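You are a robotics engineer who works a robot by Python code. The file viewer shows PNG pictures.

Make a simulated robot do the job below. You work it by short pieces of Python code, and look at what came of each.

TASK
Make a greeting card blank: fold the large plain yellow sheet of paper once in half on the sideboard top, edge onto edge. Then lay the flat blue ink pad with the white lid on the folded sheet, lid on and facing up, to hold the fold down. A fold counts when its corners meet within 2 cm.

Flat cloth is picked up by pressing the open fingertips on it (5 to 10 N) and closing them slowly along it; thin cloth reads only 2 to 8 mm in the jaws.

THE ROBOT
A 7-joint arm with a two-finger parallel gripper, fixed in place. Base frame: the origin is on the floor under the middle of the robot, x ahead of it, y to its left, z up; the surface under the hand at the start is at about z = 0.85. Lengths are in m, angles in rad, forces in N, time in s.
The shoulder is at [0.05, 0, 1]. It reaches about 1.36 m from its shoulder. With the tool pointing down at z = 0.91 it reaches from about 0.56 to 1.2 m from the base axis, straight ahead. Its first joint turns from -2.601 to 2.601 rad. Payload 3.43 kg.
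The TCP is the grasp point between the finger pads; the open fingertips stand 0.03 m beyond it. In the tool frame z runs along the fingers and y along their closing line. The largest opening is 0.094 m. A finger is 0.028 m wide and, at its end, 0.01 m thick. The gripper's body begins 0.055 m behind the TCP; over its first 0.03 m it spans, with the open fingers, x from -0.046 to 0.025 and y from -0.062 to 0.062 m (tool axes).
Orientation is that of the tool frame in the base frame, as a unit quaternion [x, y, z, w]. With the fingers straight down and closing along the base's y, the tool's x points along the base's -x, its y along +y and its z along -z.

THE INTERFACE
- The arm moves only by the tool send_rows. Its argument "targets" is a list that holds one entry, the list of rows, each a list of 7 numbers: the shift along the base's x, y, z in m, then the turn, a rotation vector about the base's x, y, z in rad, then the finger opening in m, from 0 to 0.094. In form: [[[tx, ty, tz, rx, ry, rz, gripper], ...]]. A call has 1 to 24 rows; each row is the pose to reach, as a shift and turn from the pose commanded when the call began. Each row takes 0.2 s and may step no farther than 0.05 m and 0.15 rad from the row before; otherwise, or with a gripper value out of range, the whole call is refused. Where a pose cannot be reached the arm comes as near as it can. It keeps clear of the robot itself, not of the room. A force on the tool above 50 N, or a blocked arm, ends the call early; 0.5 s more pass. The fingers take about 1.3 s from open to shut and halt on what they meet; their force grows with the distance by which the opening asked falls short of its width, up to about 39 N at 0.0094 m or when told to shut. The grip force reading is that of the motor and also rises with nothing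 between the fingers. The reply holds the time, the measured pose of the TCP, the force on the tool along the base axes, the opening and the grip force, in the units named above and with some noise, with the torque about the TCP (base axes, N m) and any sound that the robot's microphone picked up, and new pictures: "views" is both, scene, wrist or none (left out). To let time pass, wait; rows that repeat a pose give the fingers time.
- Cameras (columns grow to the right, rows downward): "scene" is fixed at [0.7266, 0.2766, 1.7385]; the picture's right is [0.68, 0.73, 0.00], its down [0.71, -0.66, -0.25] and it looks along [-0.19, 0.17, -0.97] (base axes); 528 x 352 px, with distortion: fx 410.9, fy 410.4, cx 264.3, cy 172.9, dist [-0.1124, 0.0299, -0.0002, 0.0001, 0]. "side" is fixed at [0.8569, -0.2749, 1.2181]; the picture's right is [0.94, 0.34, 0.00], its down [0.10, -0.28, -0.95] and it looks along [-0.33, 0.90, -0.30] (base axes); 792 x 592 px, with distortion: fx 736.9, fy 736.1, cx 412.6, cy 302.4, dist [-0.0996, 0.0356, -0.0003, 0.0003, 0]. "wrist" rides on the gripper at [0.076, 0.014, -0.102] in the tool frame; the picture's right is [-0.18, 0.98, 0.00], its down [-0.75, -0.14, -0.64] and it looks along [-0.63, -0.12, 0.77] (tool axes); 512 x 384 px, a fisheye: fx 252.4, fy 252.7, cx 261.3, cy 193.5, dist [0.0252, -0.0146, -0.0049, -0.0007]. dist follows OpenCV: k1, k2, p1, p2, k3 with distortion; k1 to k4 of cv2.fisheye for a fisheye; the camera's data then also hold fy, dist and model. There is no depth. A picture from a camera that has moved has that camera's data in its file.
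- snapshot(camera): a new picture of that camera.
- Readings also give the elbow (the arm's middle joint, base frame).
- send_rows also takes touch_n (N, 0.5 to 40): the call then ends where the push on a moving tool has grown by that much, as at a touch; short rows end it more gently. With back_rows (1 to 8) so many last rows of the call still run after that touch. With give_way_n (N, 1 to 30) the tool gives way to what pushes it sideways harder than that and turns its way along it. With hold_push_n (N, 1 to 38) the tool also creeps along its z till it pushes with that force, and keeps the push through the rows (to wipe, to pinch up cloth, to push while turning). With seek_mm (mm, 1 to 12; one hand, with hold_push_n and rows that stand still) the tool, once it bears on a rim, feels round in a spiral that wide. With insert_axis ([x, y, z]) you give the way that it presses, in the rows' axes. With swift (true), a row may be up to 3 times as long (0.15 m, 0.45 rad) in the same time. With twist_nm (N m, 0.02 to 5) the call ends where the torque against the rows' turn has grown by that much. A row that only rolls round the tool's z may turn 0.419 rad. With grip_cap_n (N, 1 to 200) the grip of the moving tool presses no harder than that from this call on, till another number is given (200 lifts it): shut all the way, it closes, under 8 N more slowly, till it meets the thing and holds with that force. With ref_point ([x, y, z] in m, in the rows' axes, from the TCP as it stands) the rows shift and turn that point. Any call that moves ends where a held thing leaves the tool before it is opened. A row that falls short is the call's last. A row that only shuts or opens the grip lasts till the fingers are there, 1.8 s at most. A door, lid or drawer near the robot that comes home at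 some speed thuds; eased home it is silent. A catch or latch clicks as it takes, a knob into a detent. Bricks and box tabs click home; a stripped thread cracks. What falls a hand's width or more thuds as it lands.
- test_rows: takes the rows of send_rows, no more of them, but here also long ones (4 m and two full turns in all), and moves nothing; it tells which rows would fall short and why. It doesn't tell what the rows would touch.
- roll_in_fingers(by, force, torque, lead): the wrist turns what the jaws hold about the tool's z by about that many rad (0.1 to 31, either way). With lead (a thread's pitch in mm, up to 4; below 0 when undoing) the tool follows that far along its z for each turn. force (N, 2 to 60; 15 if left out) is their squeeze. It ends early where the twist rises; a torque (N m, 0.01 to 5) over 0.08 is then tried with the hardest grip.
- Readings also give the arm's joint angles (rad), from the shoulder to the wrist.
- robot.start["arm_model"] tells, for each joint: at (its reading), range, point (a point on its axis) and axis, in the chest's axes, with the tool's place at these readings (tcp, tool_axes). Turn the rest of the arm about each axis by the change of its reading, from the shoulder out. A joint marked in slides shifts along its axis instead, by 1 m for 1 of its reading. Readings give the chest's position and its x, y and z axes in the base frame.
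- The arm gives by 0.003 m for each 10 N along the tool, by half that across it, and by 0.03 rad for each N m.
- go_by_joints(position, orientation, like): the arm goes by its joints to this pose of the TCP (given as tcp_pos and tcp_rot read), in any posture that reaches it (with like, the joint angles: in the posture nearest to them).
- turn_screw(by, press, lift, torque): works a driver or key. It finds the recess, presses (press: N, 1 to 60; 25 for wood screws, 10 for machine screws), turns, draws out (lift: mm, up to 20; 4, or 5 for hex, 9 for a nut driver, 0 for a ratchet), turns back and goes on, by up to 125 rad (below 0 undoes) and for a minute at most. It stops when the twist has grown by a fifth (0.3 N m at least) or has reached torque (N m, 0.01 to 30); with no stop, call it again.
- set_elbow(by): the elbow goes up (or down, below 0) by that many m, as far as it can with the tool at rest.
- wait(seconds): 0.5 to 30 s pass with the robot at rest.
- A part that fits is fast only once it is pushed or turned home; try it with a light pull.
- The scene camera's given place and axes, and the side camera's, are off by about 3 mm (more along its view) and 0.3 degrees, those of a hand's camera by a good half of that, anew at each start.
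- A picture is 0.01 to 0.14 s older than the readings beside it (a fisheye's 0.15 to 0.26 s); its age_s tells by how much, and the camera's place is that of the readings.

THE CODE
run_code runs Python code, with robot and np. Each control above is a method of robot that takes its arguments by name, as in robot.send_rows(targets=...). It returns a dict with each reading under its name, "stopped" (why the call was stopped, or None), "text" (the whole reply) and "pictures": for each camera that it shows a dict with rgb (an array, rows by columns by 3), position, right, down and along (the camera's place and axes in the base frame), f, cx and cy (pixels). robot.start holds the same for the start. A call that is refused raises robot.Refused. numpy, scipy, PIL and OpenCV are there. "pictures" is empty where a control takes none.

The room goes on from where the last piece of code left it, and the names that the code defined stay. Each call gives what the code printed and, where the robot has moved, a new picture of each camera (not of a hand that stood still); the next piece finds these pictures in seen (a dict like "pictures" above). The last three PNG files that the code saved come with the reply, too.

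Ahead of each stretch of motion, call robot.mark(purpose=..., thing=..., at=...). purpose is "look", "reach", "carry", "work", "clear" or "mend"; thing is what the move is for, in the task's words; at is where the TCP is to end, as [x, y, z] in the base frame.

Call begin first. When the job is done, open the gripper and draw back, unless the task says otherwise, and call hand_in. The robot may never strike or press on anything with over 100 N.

Request:
begin()

```text
The code runs in /workdir/runs/start0.
time_s: 0.0
tcp_pos: [0.5667, 0.3705, 1.0434]
tcp_rot: [0.0, 1.0, 0.0, 0.0]
contact_force: [-0.3, 0.3, -0.9]
torque: [0.01, -0.02, 0.05]
width: 0.0937
grip_force: 0.0
joint angles: [-0.623, 1.937, 0.091, 0.091, 0.0, -1.937, 0.623]
elbow: [0.4898, 0.3156, 1.2068]
chest position: [-0.001, 0.0005, 0.9989]
chest axes: [[1.0, -0.0002, 0.0], [0.0002, 1.0, 0.0], [0.0, 0.0, 1.0]]
at 0 s; pictures: scene, wrist, side
```

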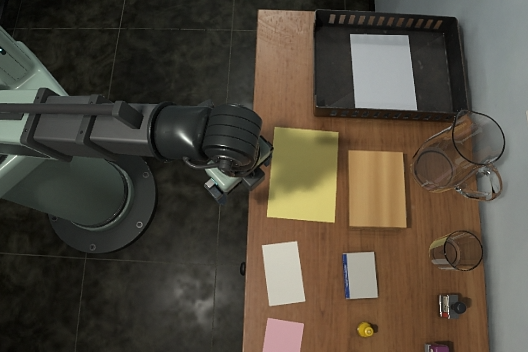

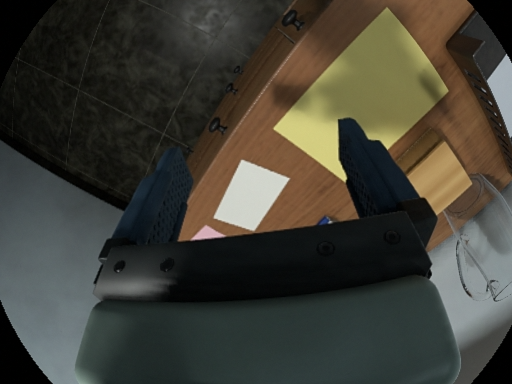

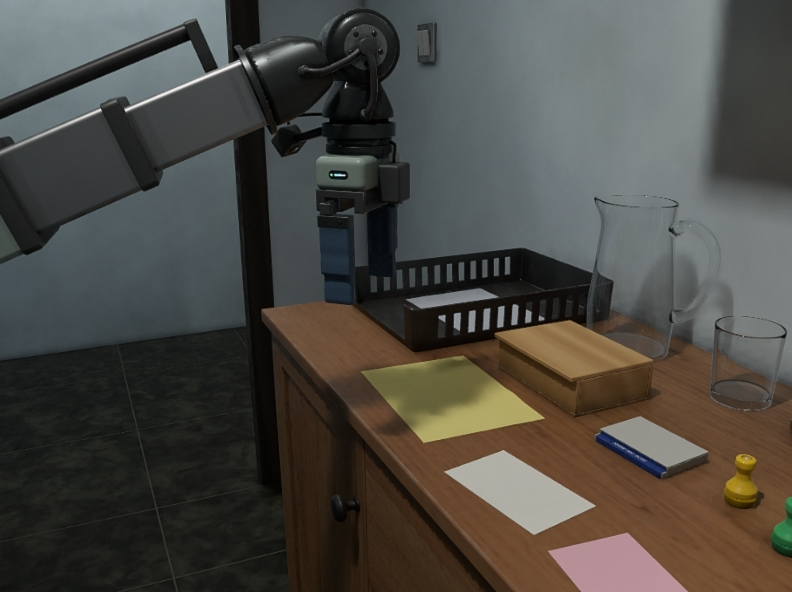

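```python
import cv2, json
from PIL import Image
s=robot.start
print({k:v for k,v in s.items() if k not in('pictures',)})
for k,p in s['pictures'].items():
    print(k,{a:(b if a!='rgb' else b.shape) for a,b in p.items()})
P=s['pictures']
Image.fromarray(P['scene']['rgb']).resize((528*3,352*3),Image.BICUBIC).save('scene3.png')
Image.fromarray(P['side']['rgb']).resize((792*2,592*2),Image.BICUBIC).save('side2.png')
Image.fromarray(P['wrist']['rgb']).resize((512*3,384*3),Image.BICUBIC).save('wrist3.png')
```

```text
{'stopped': None, 'text': 'time_s: 0.0\ntcp_pos: [0.5667, 0.3705, 1.0434]\ntcp_rot: [0.0, 1.0, 0.0, 0.0]\ncontact_force: [-0.3, 0.3, -0.9]\ntorque: [0.01, -0.02, 0.05]\nwidth: 0.0937\ngrip_force: 0.0\njoint angles: [-0.623, 1.937, 0.091, 0.091, 0.0, -1.937, 0.623]\nelbow: [0.4898, 0.3156, 1.2068]\nchest position: [-0.001, 0.0005, 0.9989]\nchest axes: [[1.0, -0.0002, 0.0], [0.0002, 1.0, 0.0], [0.0, 0.0, 1.0]]', 'time_s': 0.0, 'tcp_pos': [0.5667, 0.3705, 1.0434], 'tcp_rot': [0.0, 1.0, 0.0, 0.0], 'contact_force': [-0.3, 0.3, -0.9], 'torque': [0.01, -0.02, 0.05], 'width': 0.0937, 'grip_force': 0.0, 'joint angles': [-0.623, 1.937, 0.091, 0.091, 0.0, -1.937, 0.623], 'elbow': [0.4898, 0.3156, 1.2068], 'chest position': [-0.001, 0.0005, 0.9989], 'chest axes': [[1.0, -0.0002, 0.0], [0.0002, 1.0, 0.0], [0.0, 0.0, 1.0]], 'arm_model': {'at': [-0.62256, 1.93662, 0.09041, 0.09041, 0.0, -1.93644, 0.62273], 'range': [[-2.56563, 2.56563], [0.66323, 2.40855], [0.0, 0.33161], [0.0, 0.33161], [-2.86234, 2.86234], [-2.00713, 2.00713], [-3.00197, 3.00197]], 'point': [[0.05, 0.0, -0.13], [0.05, 0.0, 0.0], [0.4069, 0.2562, 0.1682], [0.4907, 0.3163, 0.2077], [0.4907, 0.3163, 0.2077], [0.5665, 0.3707, 0.2435], [0.5665, 0.3707, 0.1785]], 'axis': [[0.0, 0.0, -1.0], [0.5831, -0.8124, 0.0],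 [0.7587, 0.5445, 0.3577], [0.7587, 0.5445, 0.3577], [0.7587, 0.5445, 0.3577], [0.5831, -0.8124, 0.0001], [0.0001, 0.0, -1.0]], 'slides': [False, False, True, True, False, False, False], 'tcp': [0.5665, 0.3707, 0.0435], 'tool_axes': [[-1.0, 0.0003, -0.0001], [0.0003, 1.0, 0.0], [0.0001, 0.0, -1.0]]}}
scene {'position': array([0.7266, 0.2766, 1.7385]), 'right': array([0.6796, 0.7336, 0.    ]), 'down': array([ 0.7095, -0.6573, -0.2543]), 'along': array([-0.1865,  0.1728, -0.9671]), 'f': 410.9, 'cx': 264.3, 'cy': 172.9, 'fy': 410.4, 'dist': array([-1.124e-01,  2.990e-02, -2.000e-04,  1.000e-04,  0.000e+00]), 'model': 'radial', 'age_s': 0.028, 'rgb': (352, 528, 3)}
wrist {'position': array([0.4907, 0.3848, 1.1465]), 'right': array([0.1828, 0.9831, 0.001 ]), 'down': array([ 0.7542, -0.1409,  0.6414]), 'along': array([ 0.6307, -0.1165, -0.7672]), 'f': 252.4, 'cx': 261.3, 'cy': 193.5, 'fy': 252.7, 'dist': array([ 0.0252, -0.0146, -0.0049, -0.0007]), 'model': 'fisheye', 'age_s': 0.207, 'rgb': (384, 512, 3)}
side {'position': array([ 0.8569, -0.2749,  1.2181]), 'right': array([0.9401, 0.3409, 0.    ]), 'down': array([ 0.1016, -0.2801, -0.9546]), 'along': array([-0.3254,  0.8974, -0.2979]), 'f': 736.9, 'cx': 412.6, 'cy': 302.4, 'fy': 736.1, 'dist': array([-0.0996,  0.0356, -0.0003,  0.0003,  0.    ]), 'model': 'radial', 'age_s': 0.035, 'rgb': (592, 792, 3)}
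at 0 s; pictures: scene3.png, side2.png, wrist3.png
```

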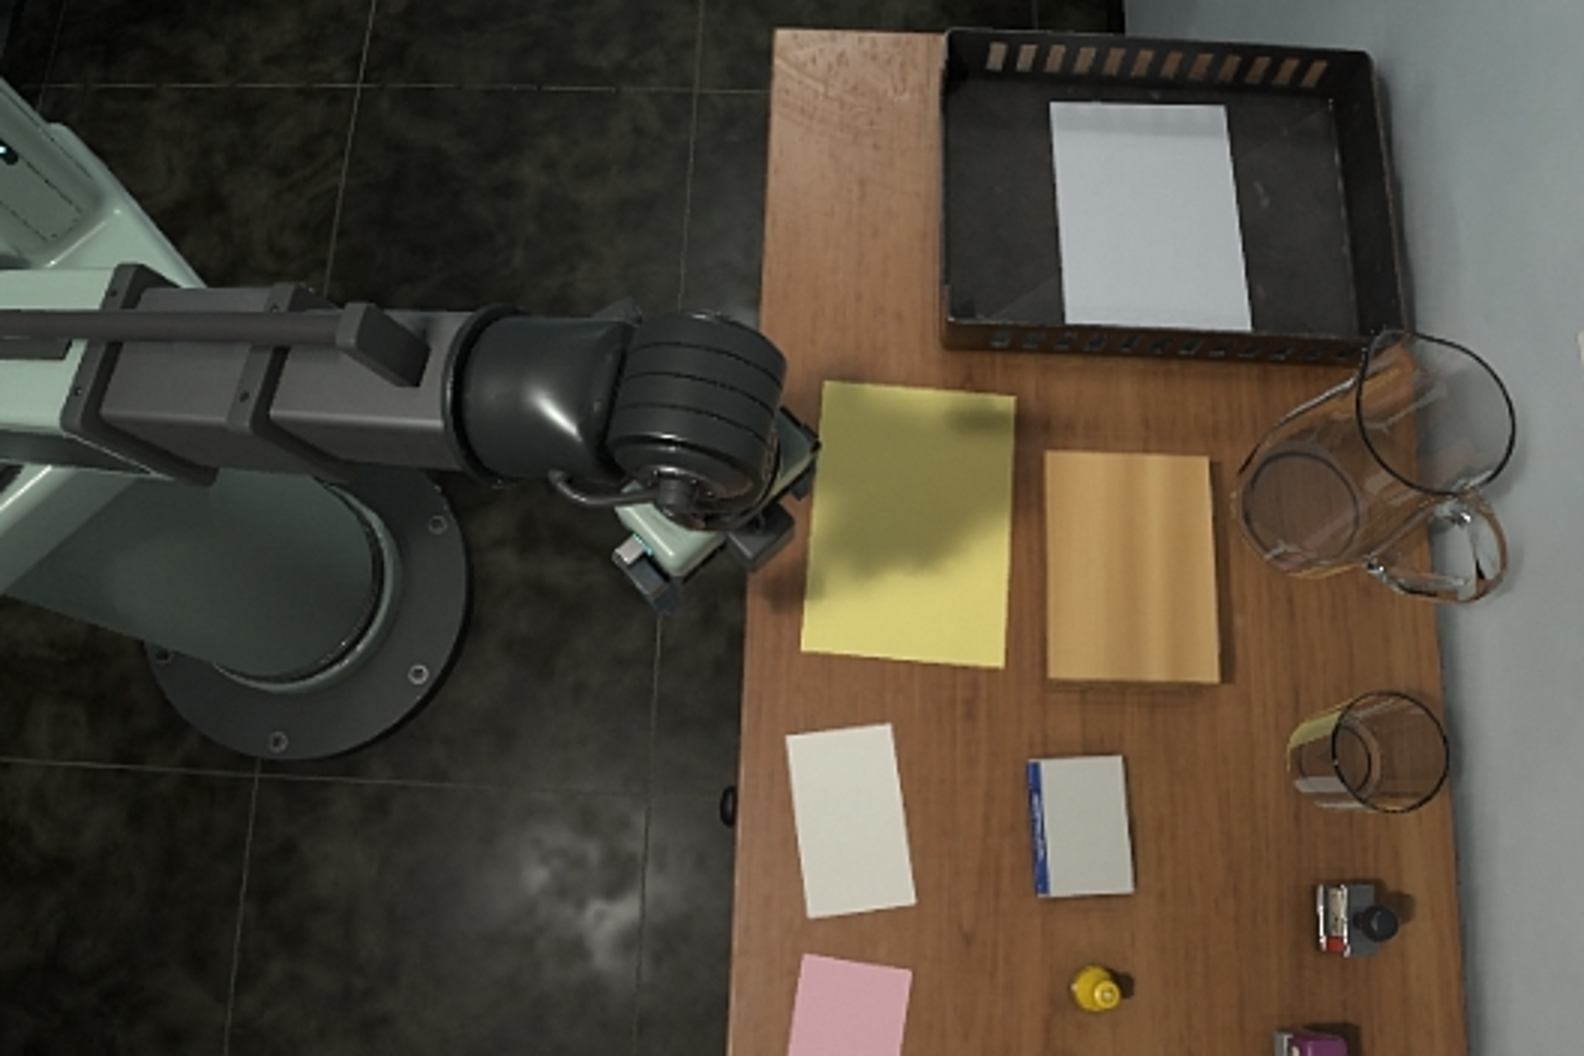

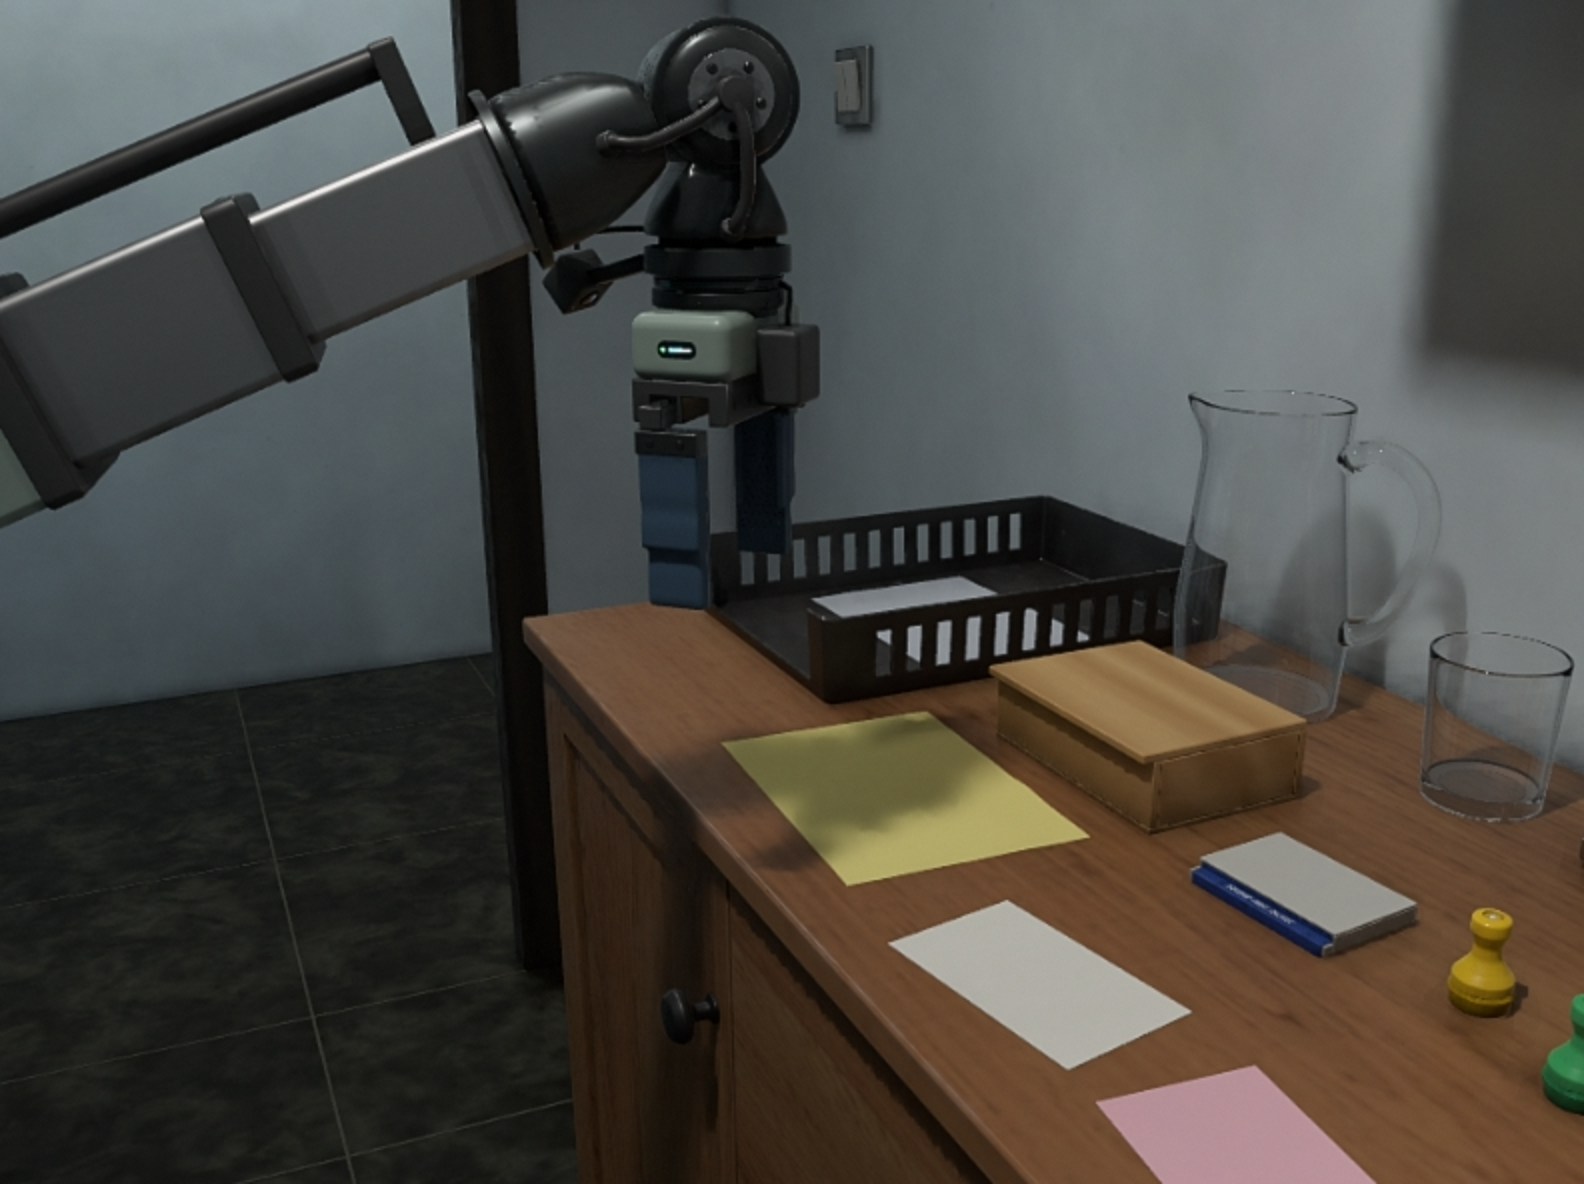

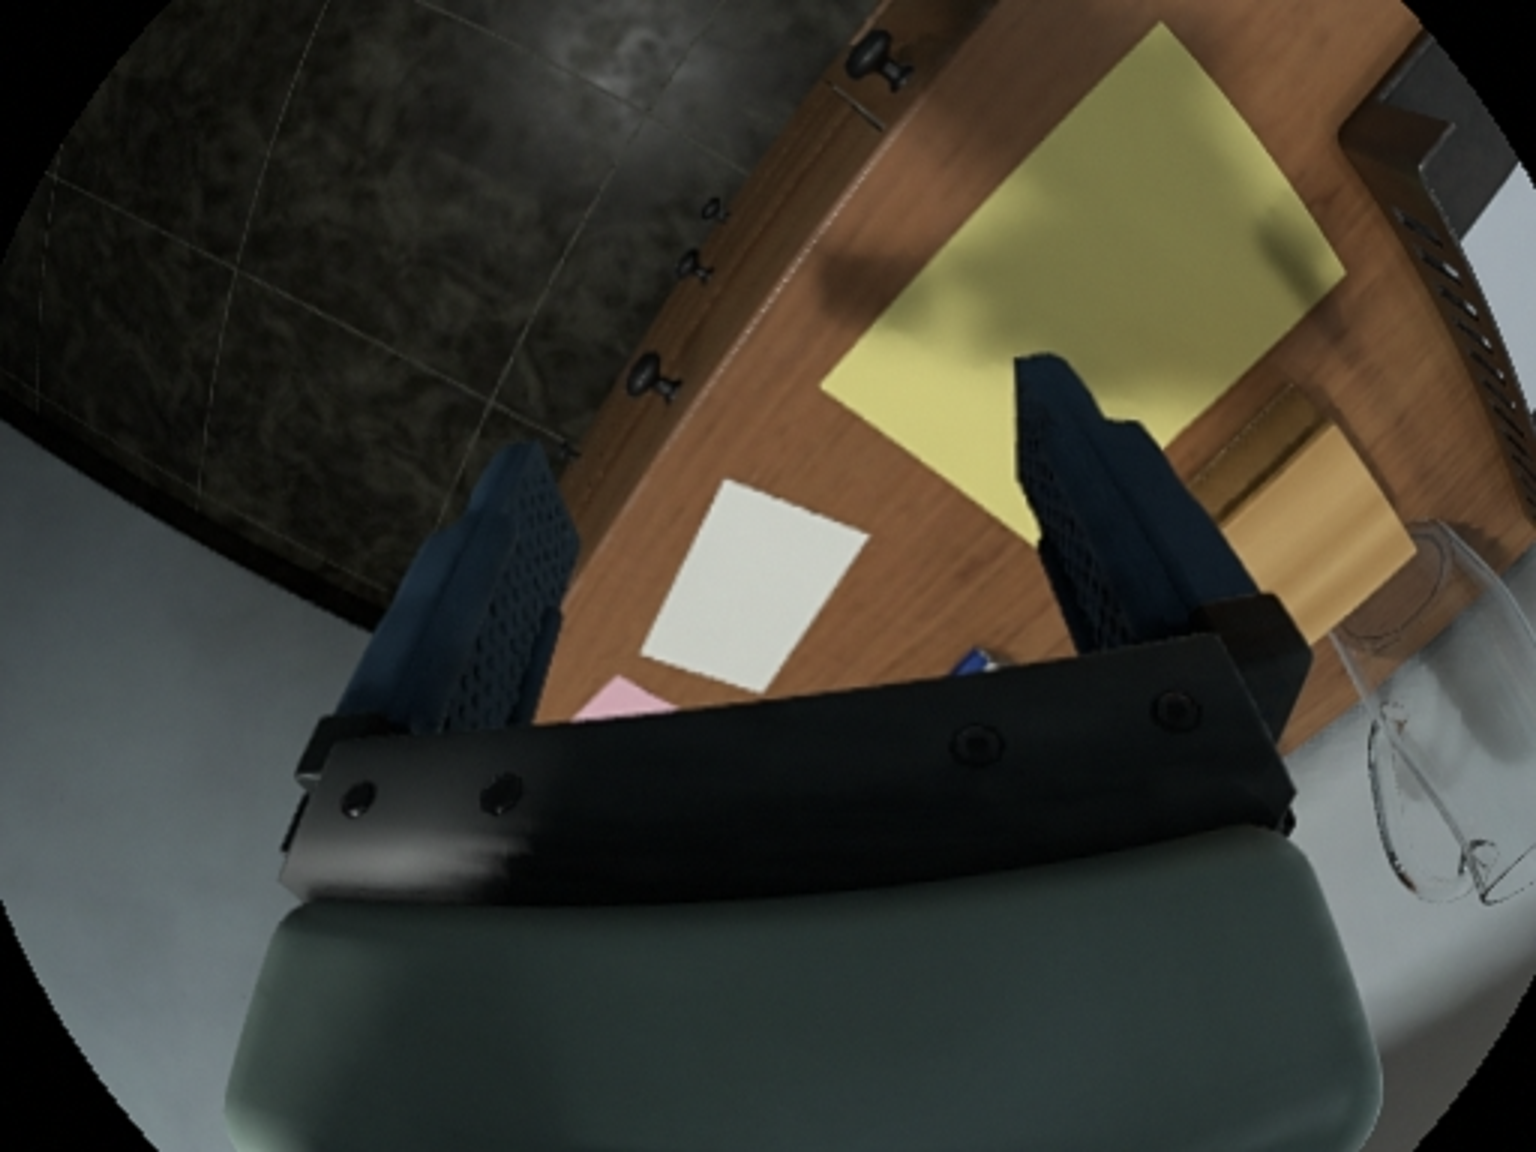

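```python
from scipy.spatial.transform import Rotation as Rot
np.set_printoptions(precision=4,suppress=True,linewidth=150)
def Kof(p): return np.array([[p['f'],0,p['cx']],[0,p['fy'],p['cy']],[0,0,1.]])
def Rof(p): return np.stack([p['right'],p['down'],p['along']],1)
def ray(p,uv):
    a=np.array(uv,float).reshape(1,1,2)
    if p['model']=='fisheye': n=cv2.fisheye.undistortPoints(a,Kof(p),np.array(p['dist']))
    else: n=cv2.undistortPointsIter(a,Kof(p),np.array(p['dist']),None,None,(3,100,1e-9)) if hasattr(cv2,'undistortPointsIter') else cv2.undistortPoints(a,Kof(p),np.array(p['dist']))
    d=Rof(p)@np.array([n[0,0,0],n[0,0,1],1]); return np.array(p['position']),d/np.linalg.norm(d)
def onz(p,uv,z):
    o,d=ray(p,uv); return o+d*(z-o[2])/d[2]
def proj(p,X):
    X=np.array(X,float).reshape(-1,3); c=(X-p['position'])@Rof(p)
    if p['model']=='fisheye': u,_=cv2.fisheye.projectPoints(c.reshape(-1,1,3),np.zeros(3),np.zeros(3),Kof(p),np.array(p['dist']))
    else: u,_=cv2.projectPoints(c,np.zeros(3),np.zeros(3),Kof(p),np.array(p['dist']))
    return u.reshape(-1,2)
def tri(obs):
    A=np.zeros((3,3));b=np.zeros(3);R=[]
    for p,uv in obs:
        o,d=ray(p,uv);M=np.eye(3)-np.outer(d,d);A+=M;b+=M@o;R.append((o,M))
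    X=np.linalg.solve(A,b);return X,[round(float(np.linalg.norm(M@(X-o))),4) for o,M in R]
def un(uv,k): return ((uv[0]+.5)/k-.5,(uv[1]+.5)/k-.5)
sc,sd,wr=P['scene'],P['side'],P['wrist']
cor={'A':((824,380),(722,743),(1162,21)),'B':((1016,396),(928,711),(1346,272)),'C':((1004,668),(1089,836),None),'D':((801,651),(847,885),(819,386)),
'w1':((786,736),(889,943),(726,478)),'w2':((890,723),(1007,900),(870,535)),'w3':((916,903),(1190,1012),(763,693)),'w4':((809,918),(1069,1069),(640,654)),
'pad1':((1040,759),(1201,860),None),'pad2':((1121,755),(1281,833),None),'pad3':((1134,891),(1416,904),None),'pad4':((1049,895),(1335,937),None),
'box1':((1046,451),(990,667),None),'box2':((1209,456),(1139,641),None),'box3':((1219,682),(1306,720),None),'box4':((1048,679),(1145,759),None),'corner':((776,29),(524,619),None)}
for k,(a,b,c) in cor.items():
    o=[(sc,un(a,3)),(sd,un(b,2))]
    print(k,tri(o), tri(o+[(wr,un(c,3))]) if c else '', onz(sc,un(a,3),.85),onz(sd,un(b,2),.85))
for uv in [(776,29),(760,320),(745,650),(728,1040),(945,345),(1370,365),(1440,700)]: print(uv,onz(sc,un(uv,3),.85))
def crop(p,box,k,name):
    Image.fromarray(p['rgb']).crop(box).resize(((box[2]-box[0])*k,(box[3]-box[1])*k),Image.BICUBIC).save(name)
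crop(sd,(570,390,730,500),8,'pad_side.png');crop(sc,(320,235,400,315),10,'pad_sc.png');crop(sd,(290,100,450,320),5,'grip.png')
```

```text
A (array([0.4919, 0.5285, 0.8508]), [0.0024, 0.0024]) (array([0.4905, 0.5299, 0.8497]), [0.0023, 0.003, 0.0017]) [0.4894 0.528  0.85  ] [0.4937 0.5302 0.85  ]
B (array([0.6013, 0.6279, 0.8507]), [0.0022, 0.0022]) (array([0.6002, 0.6296, 0.8493]), [0.002, 0.0029, 0.0016]) [0.5991 0.6276 0.85  ] [0.603 0.63  0.85 ]
C (array([0.7414, 0.4712, 0.8522]), [0.0008, 0.0008])  [0.7407 0.4715 0.85  ] [0.7415 0.4759 0.85  ]
D (array([0.6326, 0.3722, 0.8521]), [0.0013, 0.0013]) (array([0.6316, 0.3735, 0.8503]), [0.0015, 0.002, 0.0015]) [0.6311 0.3721 0.85  ] [0.6326 0.3762 0.85  ]
w1 (array([0.6707, 0.3228, 0.8525]), [0.0018, 0.0018]) (array([0.6698, 0.324 , 0.8505]), [0.0018, 0.0025, 0.0015]) [0.6688 0.3224 0.85  ] [0.6712 0.3272 0.85  ]
w2 (array([0.7145, 0.3834, 0.8526]), [0.0017, 0.0017]) (array([0.7138, 0.3851, 0.8506]), [0.0021, 0.0022, 0.0014]) [0.7128 0.3833 0.85  ] [0.7152 0.3885 0.85  ]
w3 (array([0.8164, 0.3099, 0.8525]), [0.0008, 0.0008]) (array([0.8162, 0.311 , 0.8508]), [0.0012, 0.0013, 0.0011]) [0.8159 0.3099 0.85  ] [0.8169 0.3141 0.85  ]
w4 (array([0.7735, 0.2487, 0.8532]), [0.0012, 0.0012]) (array([0.7728, 0.2496, 0.8511]), [0.0013, 0.0021, 0.0015]) [0.7725 0.2484 0.85  ] [0.7739 0.2537 0.85  ]
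pad1 (array([0.805 , 0.442 , 0.8621]), [0.0013, 0.0013])  [0.8048 0.444  0.85  ] [0.8046 0.4667 0.85  ]
pad2 (array([0.8429, 0.4857, 0.8634]), [0.0016, 0.0016])  [0.8431 0.4887 0.85  ] [0.844  0.5152 0.85  ]
pad3 (array([0.9133, 0.4248, 0.8638]), [0.0004, 0.0004])  [0.9158 0.4271 0.85  ] [0.9159 0.4522 0.85  ]
pad4 (array([0.8751, 0.3801, 0.8628]), [0.0011, 0.0011])  [0.8761 0.3815 0.85  ] [0.8769 0.4041 0.85  ]
box1 (array([0.6519, 0.5941, 0.9   ]), [0.0016, 0.0016])  [0.6458 0.6127 0.85  ] [0.6214 0.7312 0.85  ]
box2 (array([0.7348, 0.679 , 0.8999]), [0.0011, 0.0011])  [0.7342 0.7028 0.85  ] [0.7168 0.8292 0.85  ]
box3 (array([0.8497, 0.5623, 0.9017]), [0.0007, 0.0007])  [0.8566 0.5798 0.85  ] [0.8493 0.6994 0.85  ]
box4 (array([0.7675, 0.4776, 0.8999]), [0.0016, 0.0016])  [0.7683 0.4893 0.85  ] [0.7553 0.5963 0.85  ]
corner (array([0.2302, 0.7188, 0.8486]), [0.0025, 0.0025])  [0.2285 0.7174 0.85  ] [0.2358 0.7145 0.85  ]
(776, 29) [0.2285 0.7174 0.85  ]
(760, 320) [0.4188 0.5257 0.85  ]
(745, 650) [0.603  0.3427 0.85  ]
(728, 1040) [0.7947 0.1522 0.85  ]
(945, 345) [0.5319 0.6171 0.85  ]
(1370, 365) [0.7723 0.8562 0.85  ]
(1440, 700) [0.982  0.6925 0.85  ]
at 0 s; pictures: pad_side.png, pad_sc.png, grip.png
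```

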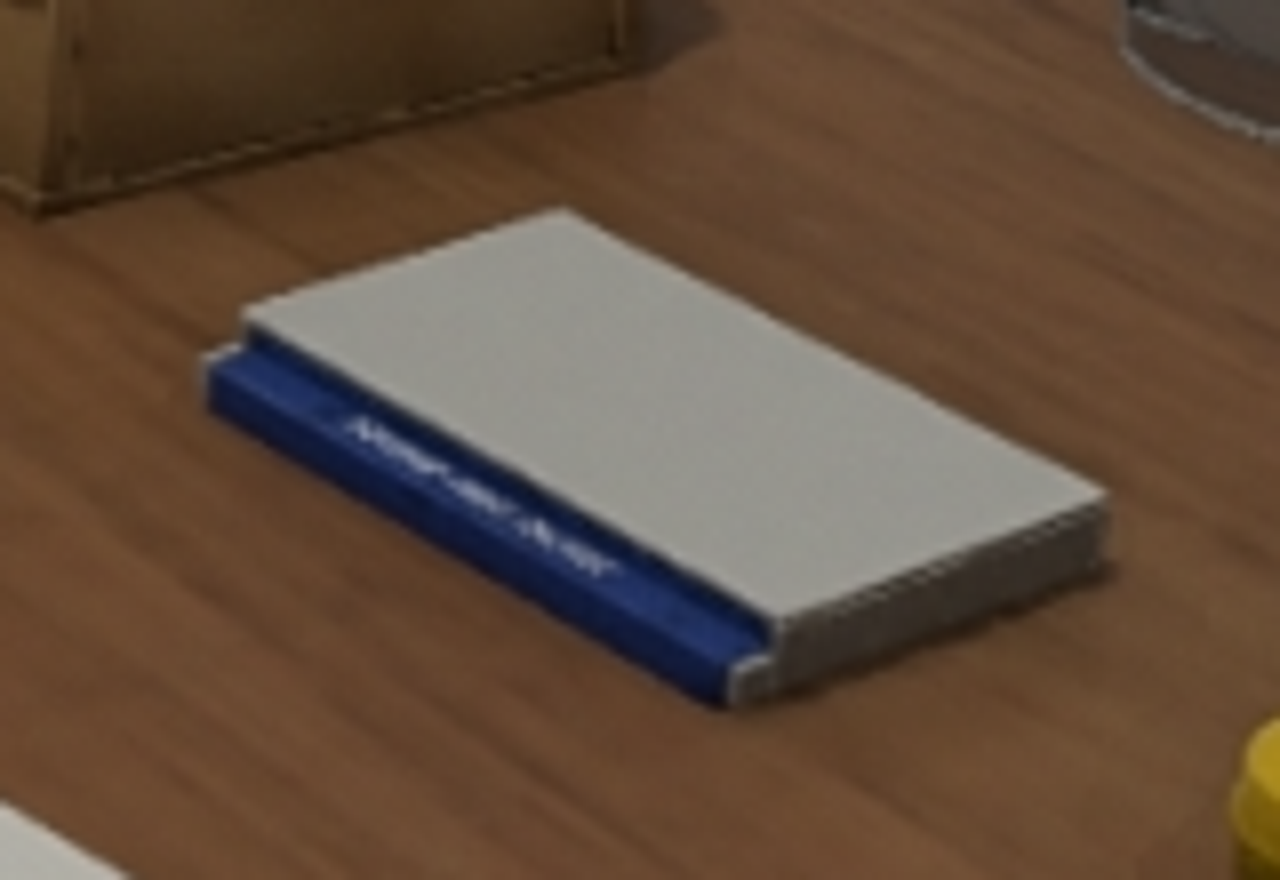

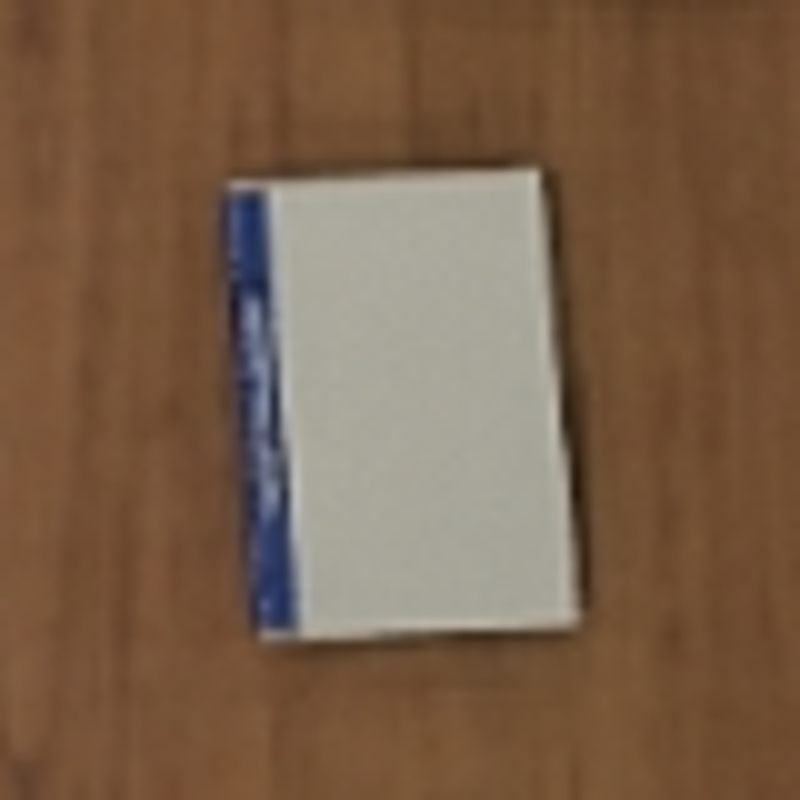

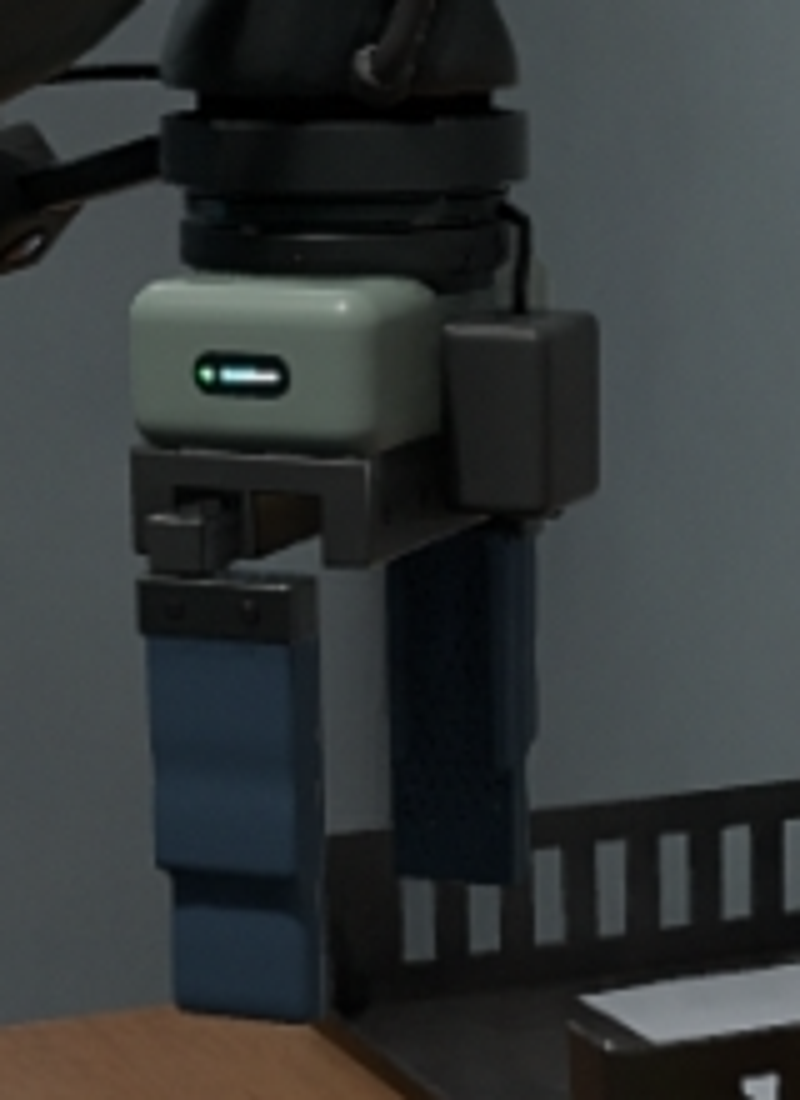

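```python
def avg(cam,n=6):
    ps=[robot.snapshot(camera=cam) for _ in range(n)]
    ps=[q['pictures'][cam] for q in ps]
    p=dict(ps[-1]); p['rgb']=np.mean([q['rgb'].astype(float) for q in ps],0).round().astype(np.uint8); return p
sd0=avg('side');sc0=avg('scene');wr0=avg('wrist')
crop(sd0,(350,340,560,455),7,'p_side.png');crop(sc0,(255,115,350,235),9,'p_sc.png');crop(wr0,(260,0,470,200),6,'p_wr.png')
```

```text
at 0 s; pictures: p_side.png, p_sc.png, p_wr.png
```

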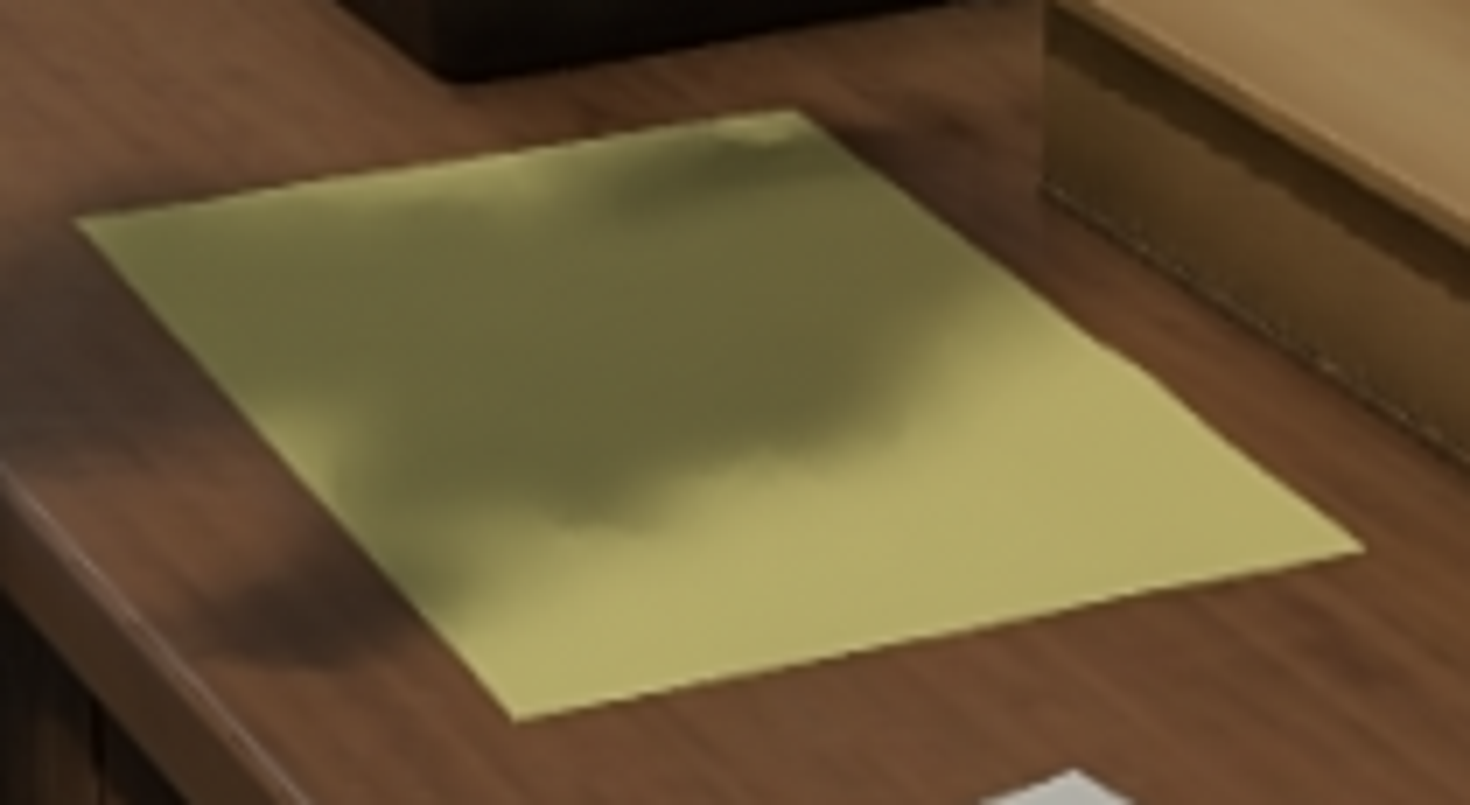

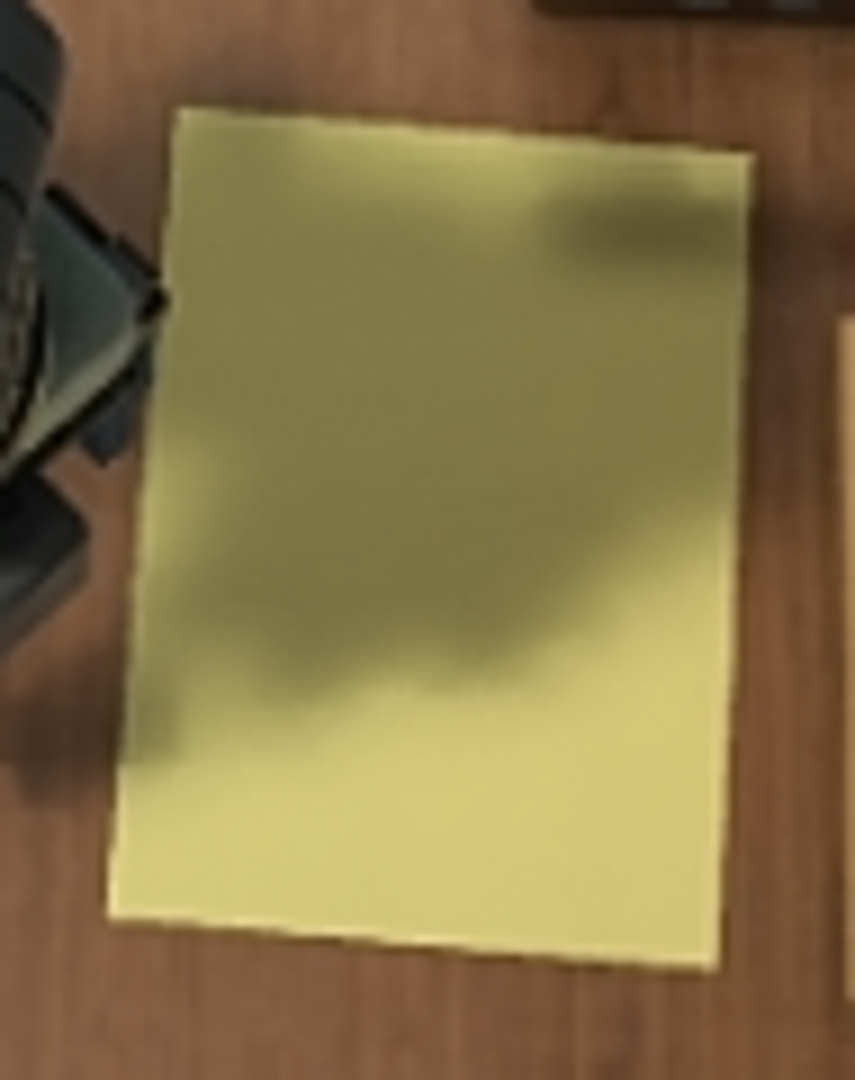

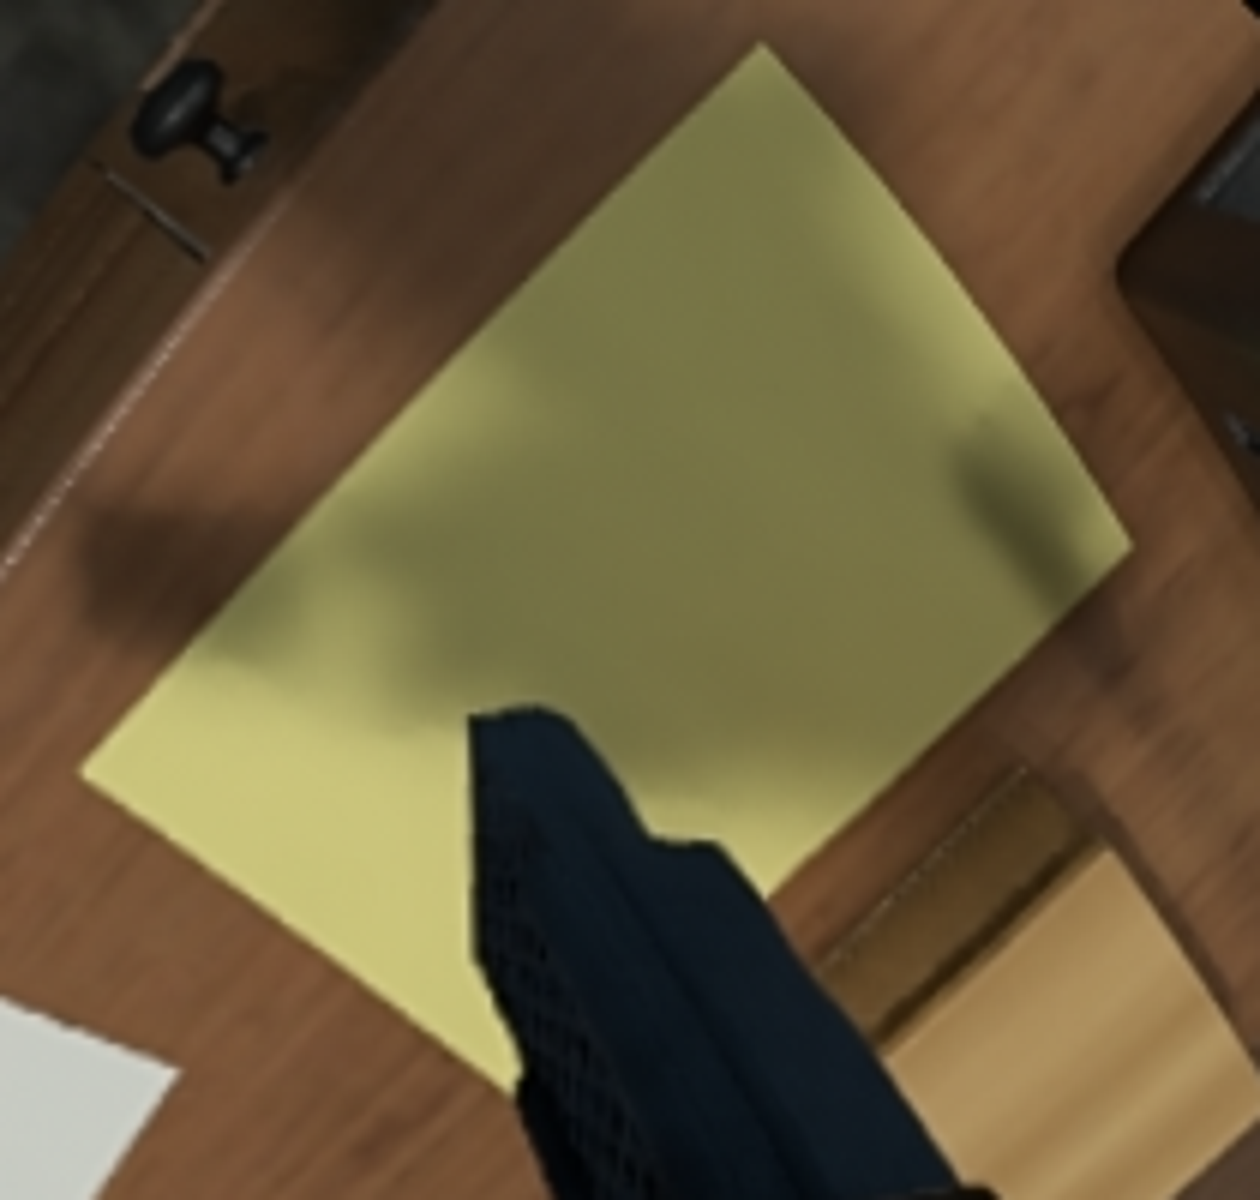

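```python
A0=np.array([0.4905,0.5295,0.85]);B0=np.array([0.600,0.6292,0.85]);C0=np.array([0.741,0.4725,0.85]);D0=np.array([0.6316,0.3732,0.85])
U=(D0-A0)+(C0-B0);U/=np.linalg.norm(U);Z=np.array([0,0,1.]);V=np.cross(Z,U)
def W(u,v,h): return A0+u*U+v*V+h*Z
def L(X): X=np.array(X)-A0; return np.array([X@U,X@V,X@Z]).T
print(U,V,L(B0),L(C0),L(D0))
R0=Rot.from_matrix(np.stack([-V,-U,-Z],1))
def tiltR(a): return Rot.from_rotvec(V*a)*R0   # a>0: body leans toward +u
cmd={'p':np.array(s['tcp_pos']),'R':Rot.from_quat(s['tcp_rot']),'g':0.094}
def mkrows(poses):
    return [[*map(float,p-cmd['p']),*map(float,(R*cmd['R'].inv()).as_rotvec()),float(g)] for p,R,g in poses]
def show(r):
    R=Rot.from_quat(r['tcp_rot']);tip=np.array(r['tcp_pos'])+R.apply([0,0,.03])
    print('t',r['time_s'],'stop',r['stopped'],'tcp',r['tcp_pos'],'tipL',L(tip),'F',r['contact_force'],'T',r['torque'],'w',r['width'],'gf',r['grip_force'],'q',r['joint angles'])
def go(poses,sync=False,**kw):
    global last
    r=robot.send_rows(targets=[mkrows(poses)],**kw); last=r; show(r)
    if r['stopped'] or sync: cmd['p']=np.array(r['tcp_pos']); cmd['R']=poses[-1][1] if sync else Rot.from_quat(r['tcp_rot'])
    else: cmd['p']=np.array(poses[-1][0]);cmd['R']=poses[-1][1]
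    cmd['g']=poses[-1][2]
    return r
def ease(t): return t*t*(3-2*t)
def bez(pts,t):
    pts=[np.array(p,float) for p in pts]
    while len(pts)>1: pts=[(1-t)*a+t*b for a,b in zip(pts[:-1],pts[1:])]
    return pts[0]
def path(ctrl,R1,g1,n,rfrac=1.0,gfrac=1.0):
    out=[];rv=(R1*cmd['R'].inv()).as_rotvec()
    for i in range(1,n+1):
        t=i/n
        out.append((bez([cmd['p']]+list(ctrl),ease(t)),Rot.from_rotvec(rv*ease(min(1,t/rfrac)))*cmd['R'],cmd['g']+(g1-cmd['g'])*min(1,t/gfrac)))
    return out
def chk(ps):
    pp=[cmd['p']]+[p[0] for p in ps];rr=[cmd['R']]+[p[1] for p in ps]
    print('max step',max(np.linalg.norm(a-b) for a,b in zip(pp[:-1],pp[1:])),max((a*b.inv()).magnitude() for a,b in zip(rr[:-1],rr[1:])))
G0=0.038
tgt=W(0.007+G0/2,0.074,0.03+0.012)
ps=path([tgt+Z*0.10,tgt],R0,G0,11,rfrac=.9,gfrac=.7);chk(ps)
print(robot.test_rows(targets=[mkrows(ps)])['text'])
robot.mark(purpose='reach',thing='large plain yellow sheet of paper',at=list(map(float,W(0.007+G0/2,0.074,0.03))))
r=go(ps)
```

```text
[ 0.6695 -0.7428  0.    ] [ 0.7428  0.6695 -0.    ] [-0.0008  0.1481  0.    ] [0.21   0.1479 0.    ] [0.2106 0.0002 0.    ]
max step 0.03699641591820773 0.10984300568362061
every row is in reach
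t 2.7 stop None tcp [0.5634, 0.5604, 0.8913] tipL [0.0259 0.0748 0.0113] F [0.2, 0.5, -0.1] T [-0.01, 0.0, 0.03] w 0.0376 gf 0.0 q [-0.829, 1.691, 0.133, 0.133, 0.0, -1.693, 0.094]
at 3 s; pictures: scene, wrist, side
```

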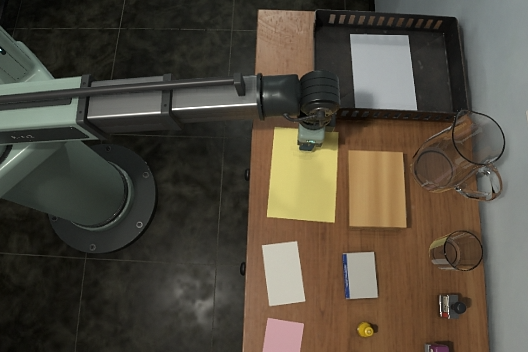

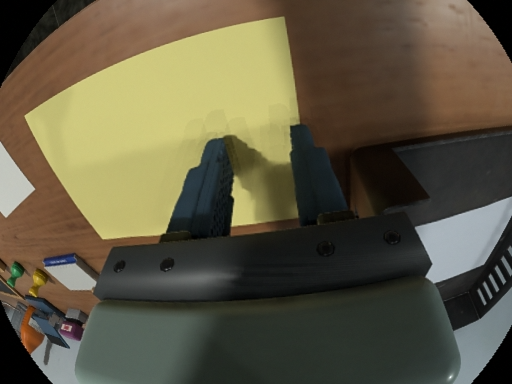

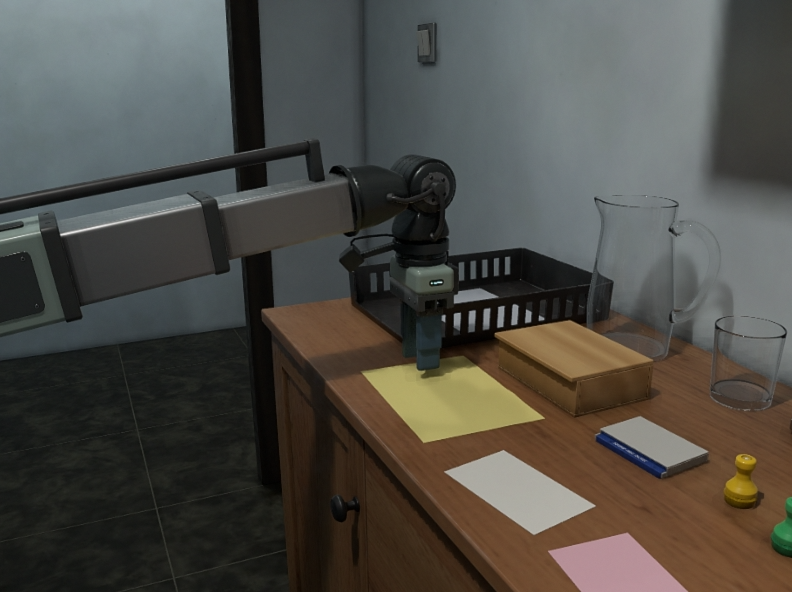

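```python
from PIL import ImageDraw
def over(p,pts,box,k,name,lines=()):
    im=Image.fromarray(p['rgb']).crop(box).resize(((box[2]-box[0])*k,(box[3]-box[1])*k),Image.BICUBIC);d=ImageDraw.Draw(im)
    f=lambda X:(proj(p,X)-np.array(box[:2])+.5)*k-.5
    if len(pts):
        for u in f(pts): d.ellipse([u[0]-3,u[1]-3,u[0]+3,u[1]+3],outline='red')
    for a,b in lines:
        d.line([tuple(x) for x in f(np.linspace(a,b,20))],fill='cyan')
    im.save(name)
w=seen['wrist']
for uv in [(284.5,16.5),(25,116),(103,239),(299,120)]: print(L(onz(w,uv,.8505)))
tp=np.array(last['tcp_pos'])-Z*.03
tips=[tp+a*U*last['width']/2+b*V*.014 for a in(-1,1) for b in(-1,1)]
over(w,tips+[np.array([*t[:2],.85]) for t in tips],(150,0,400,250),5,'w.png',[(A0,B0),(A0,D0),(B0,C0)])
```

```text
[ 0.0008 -0.0011  0.0005]
[ 0.2093 -0.0001  0.0005]
[0.2096 0.1466 0.0005]
[0.0012 0.0618 0.0005]
at 3 s; pictures: w.png
```

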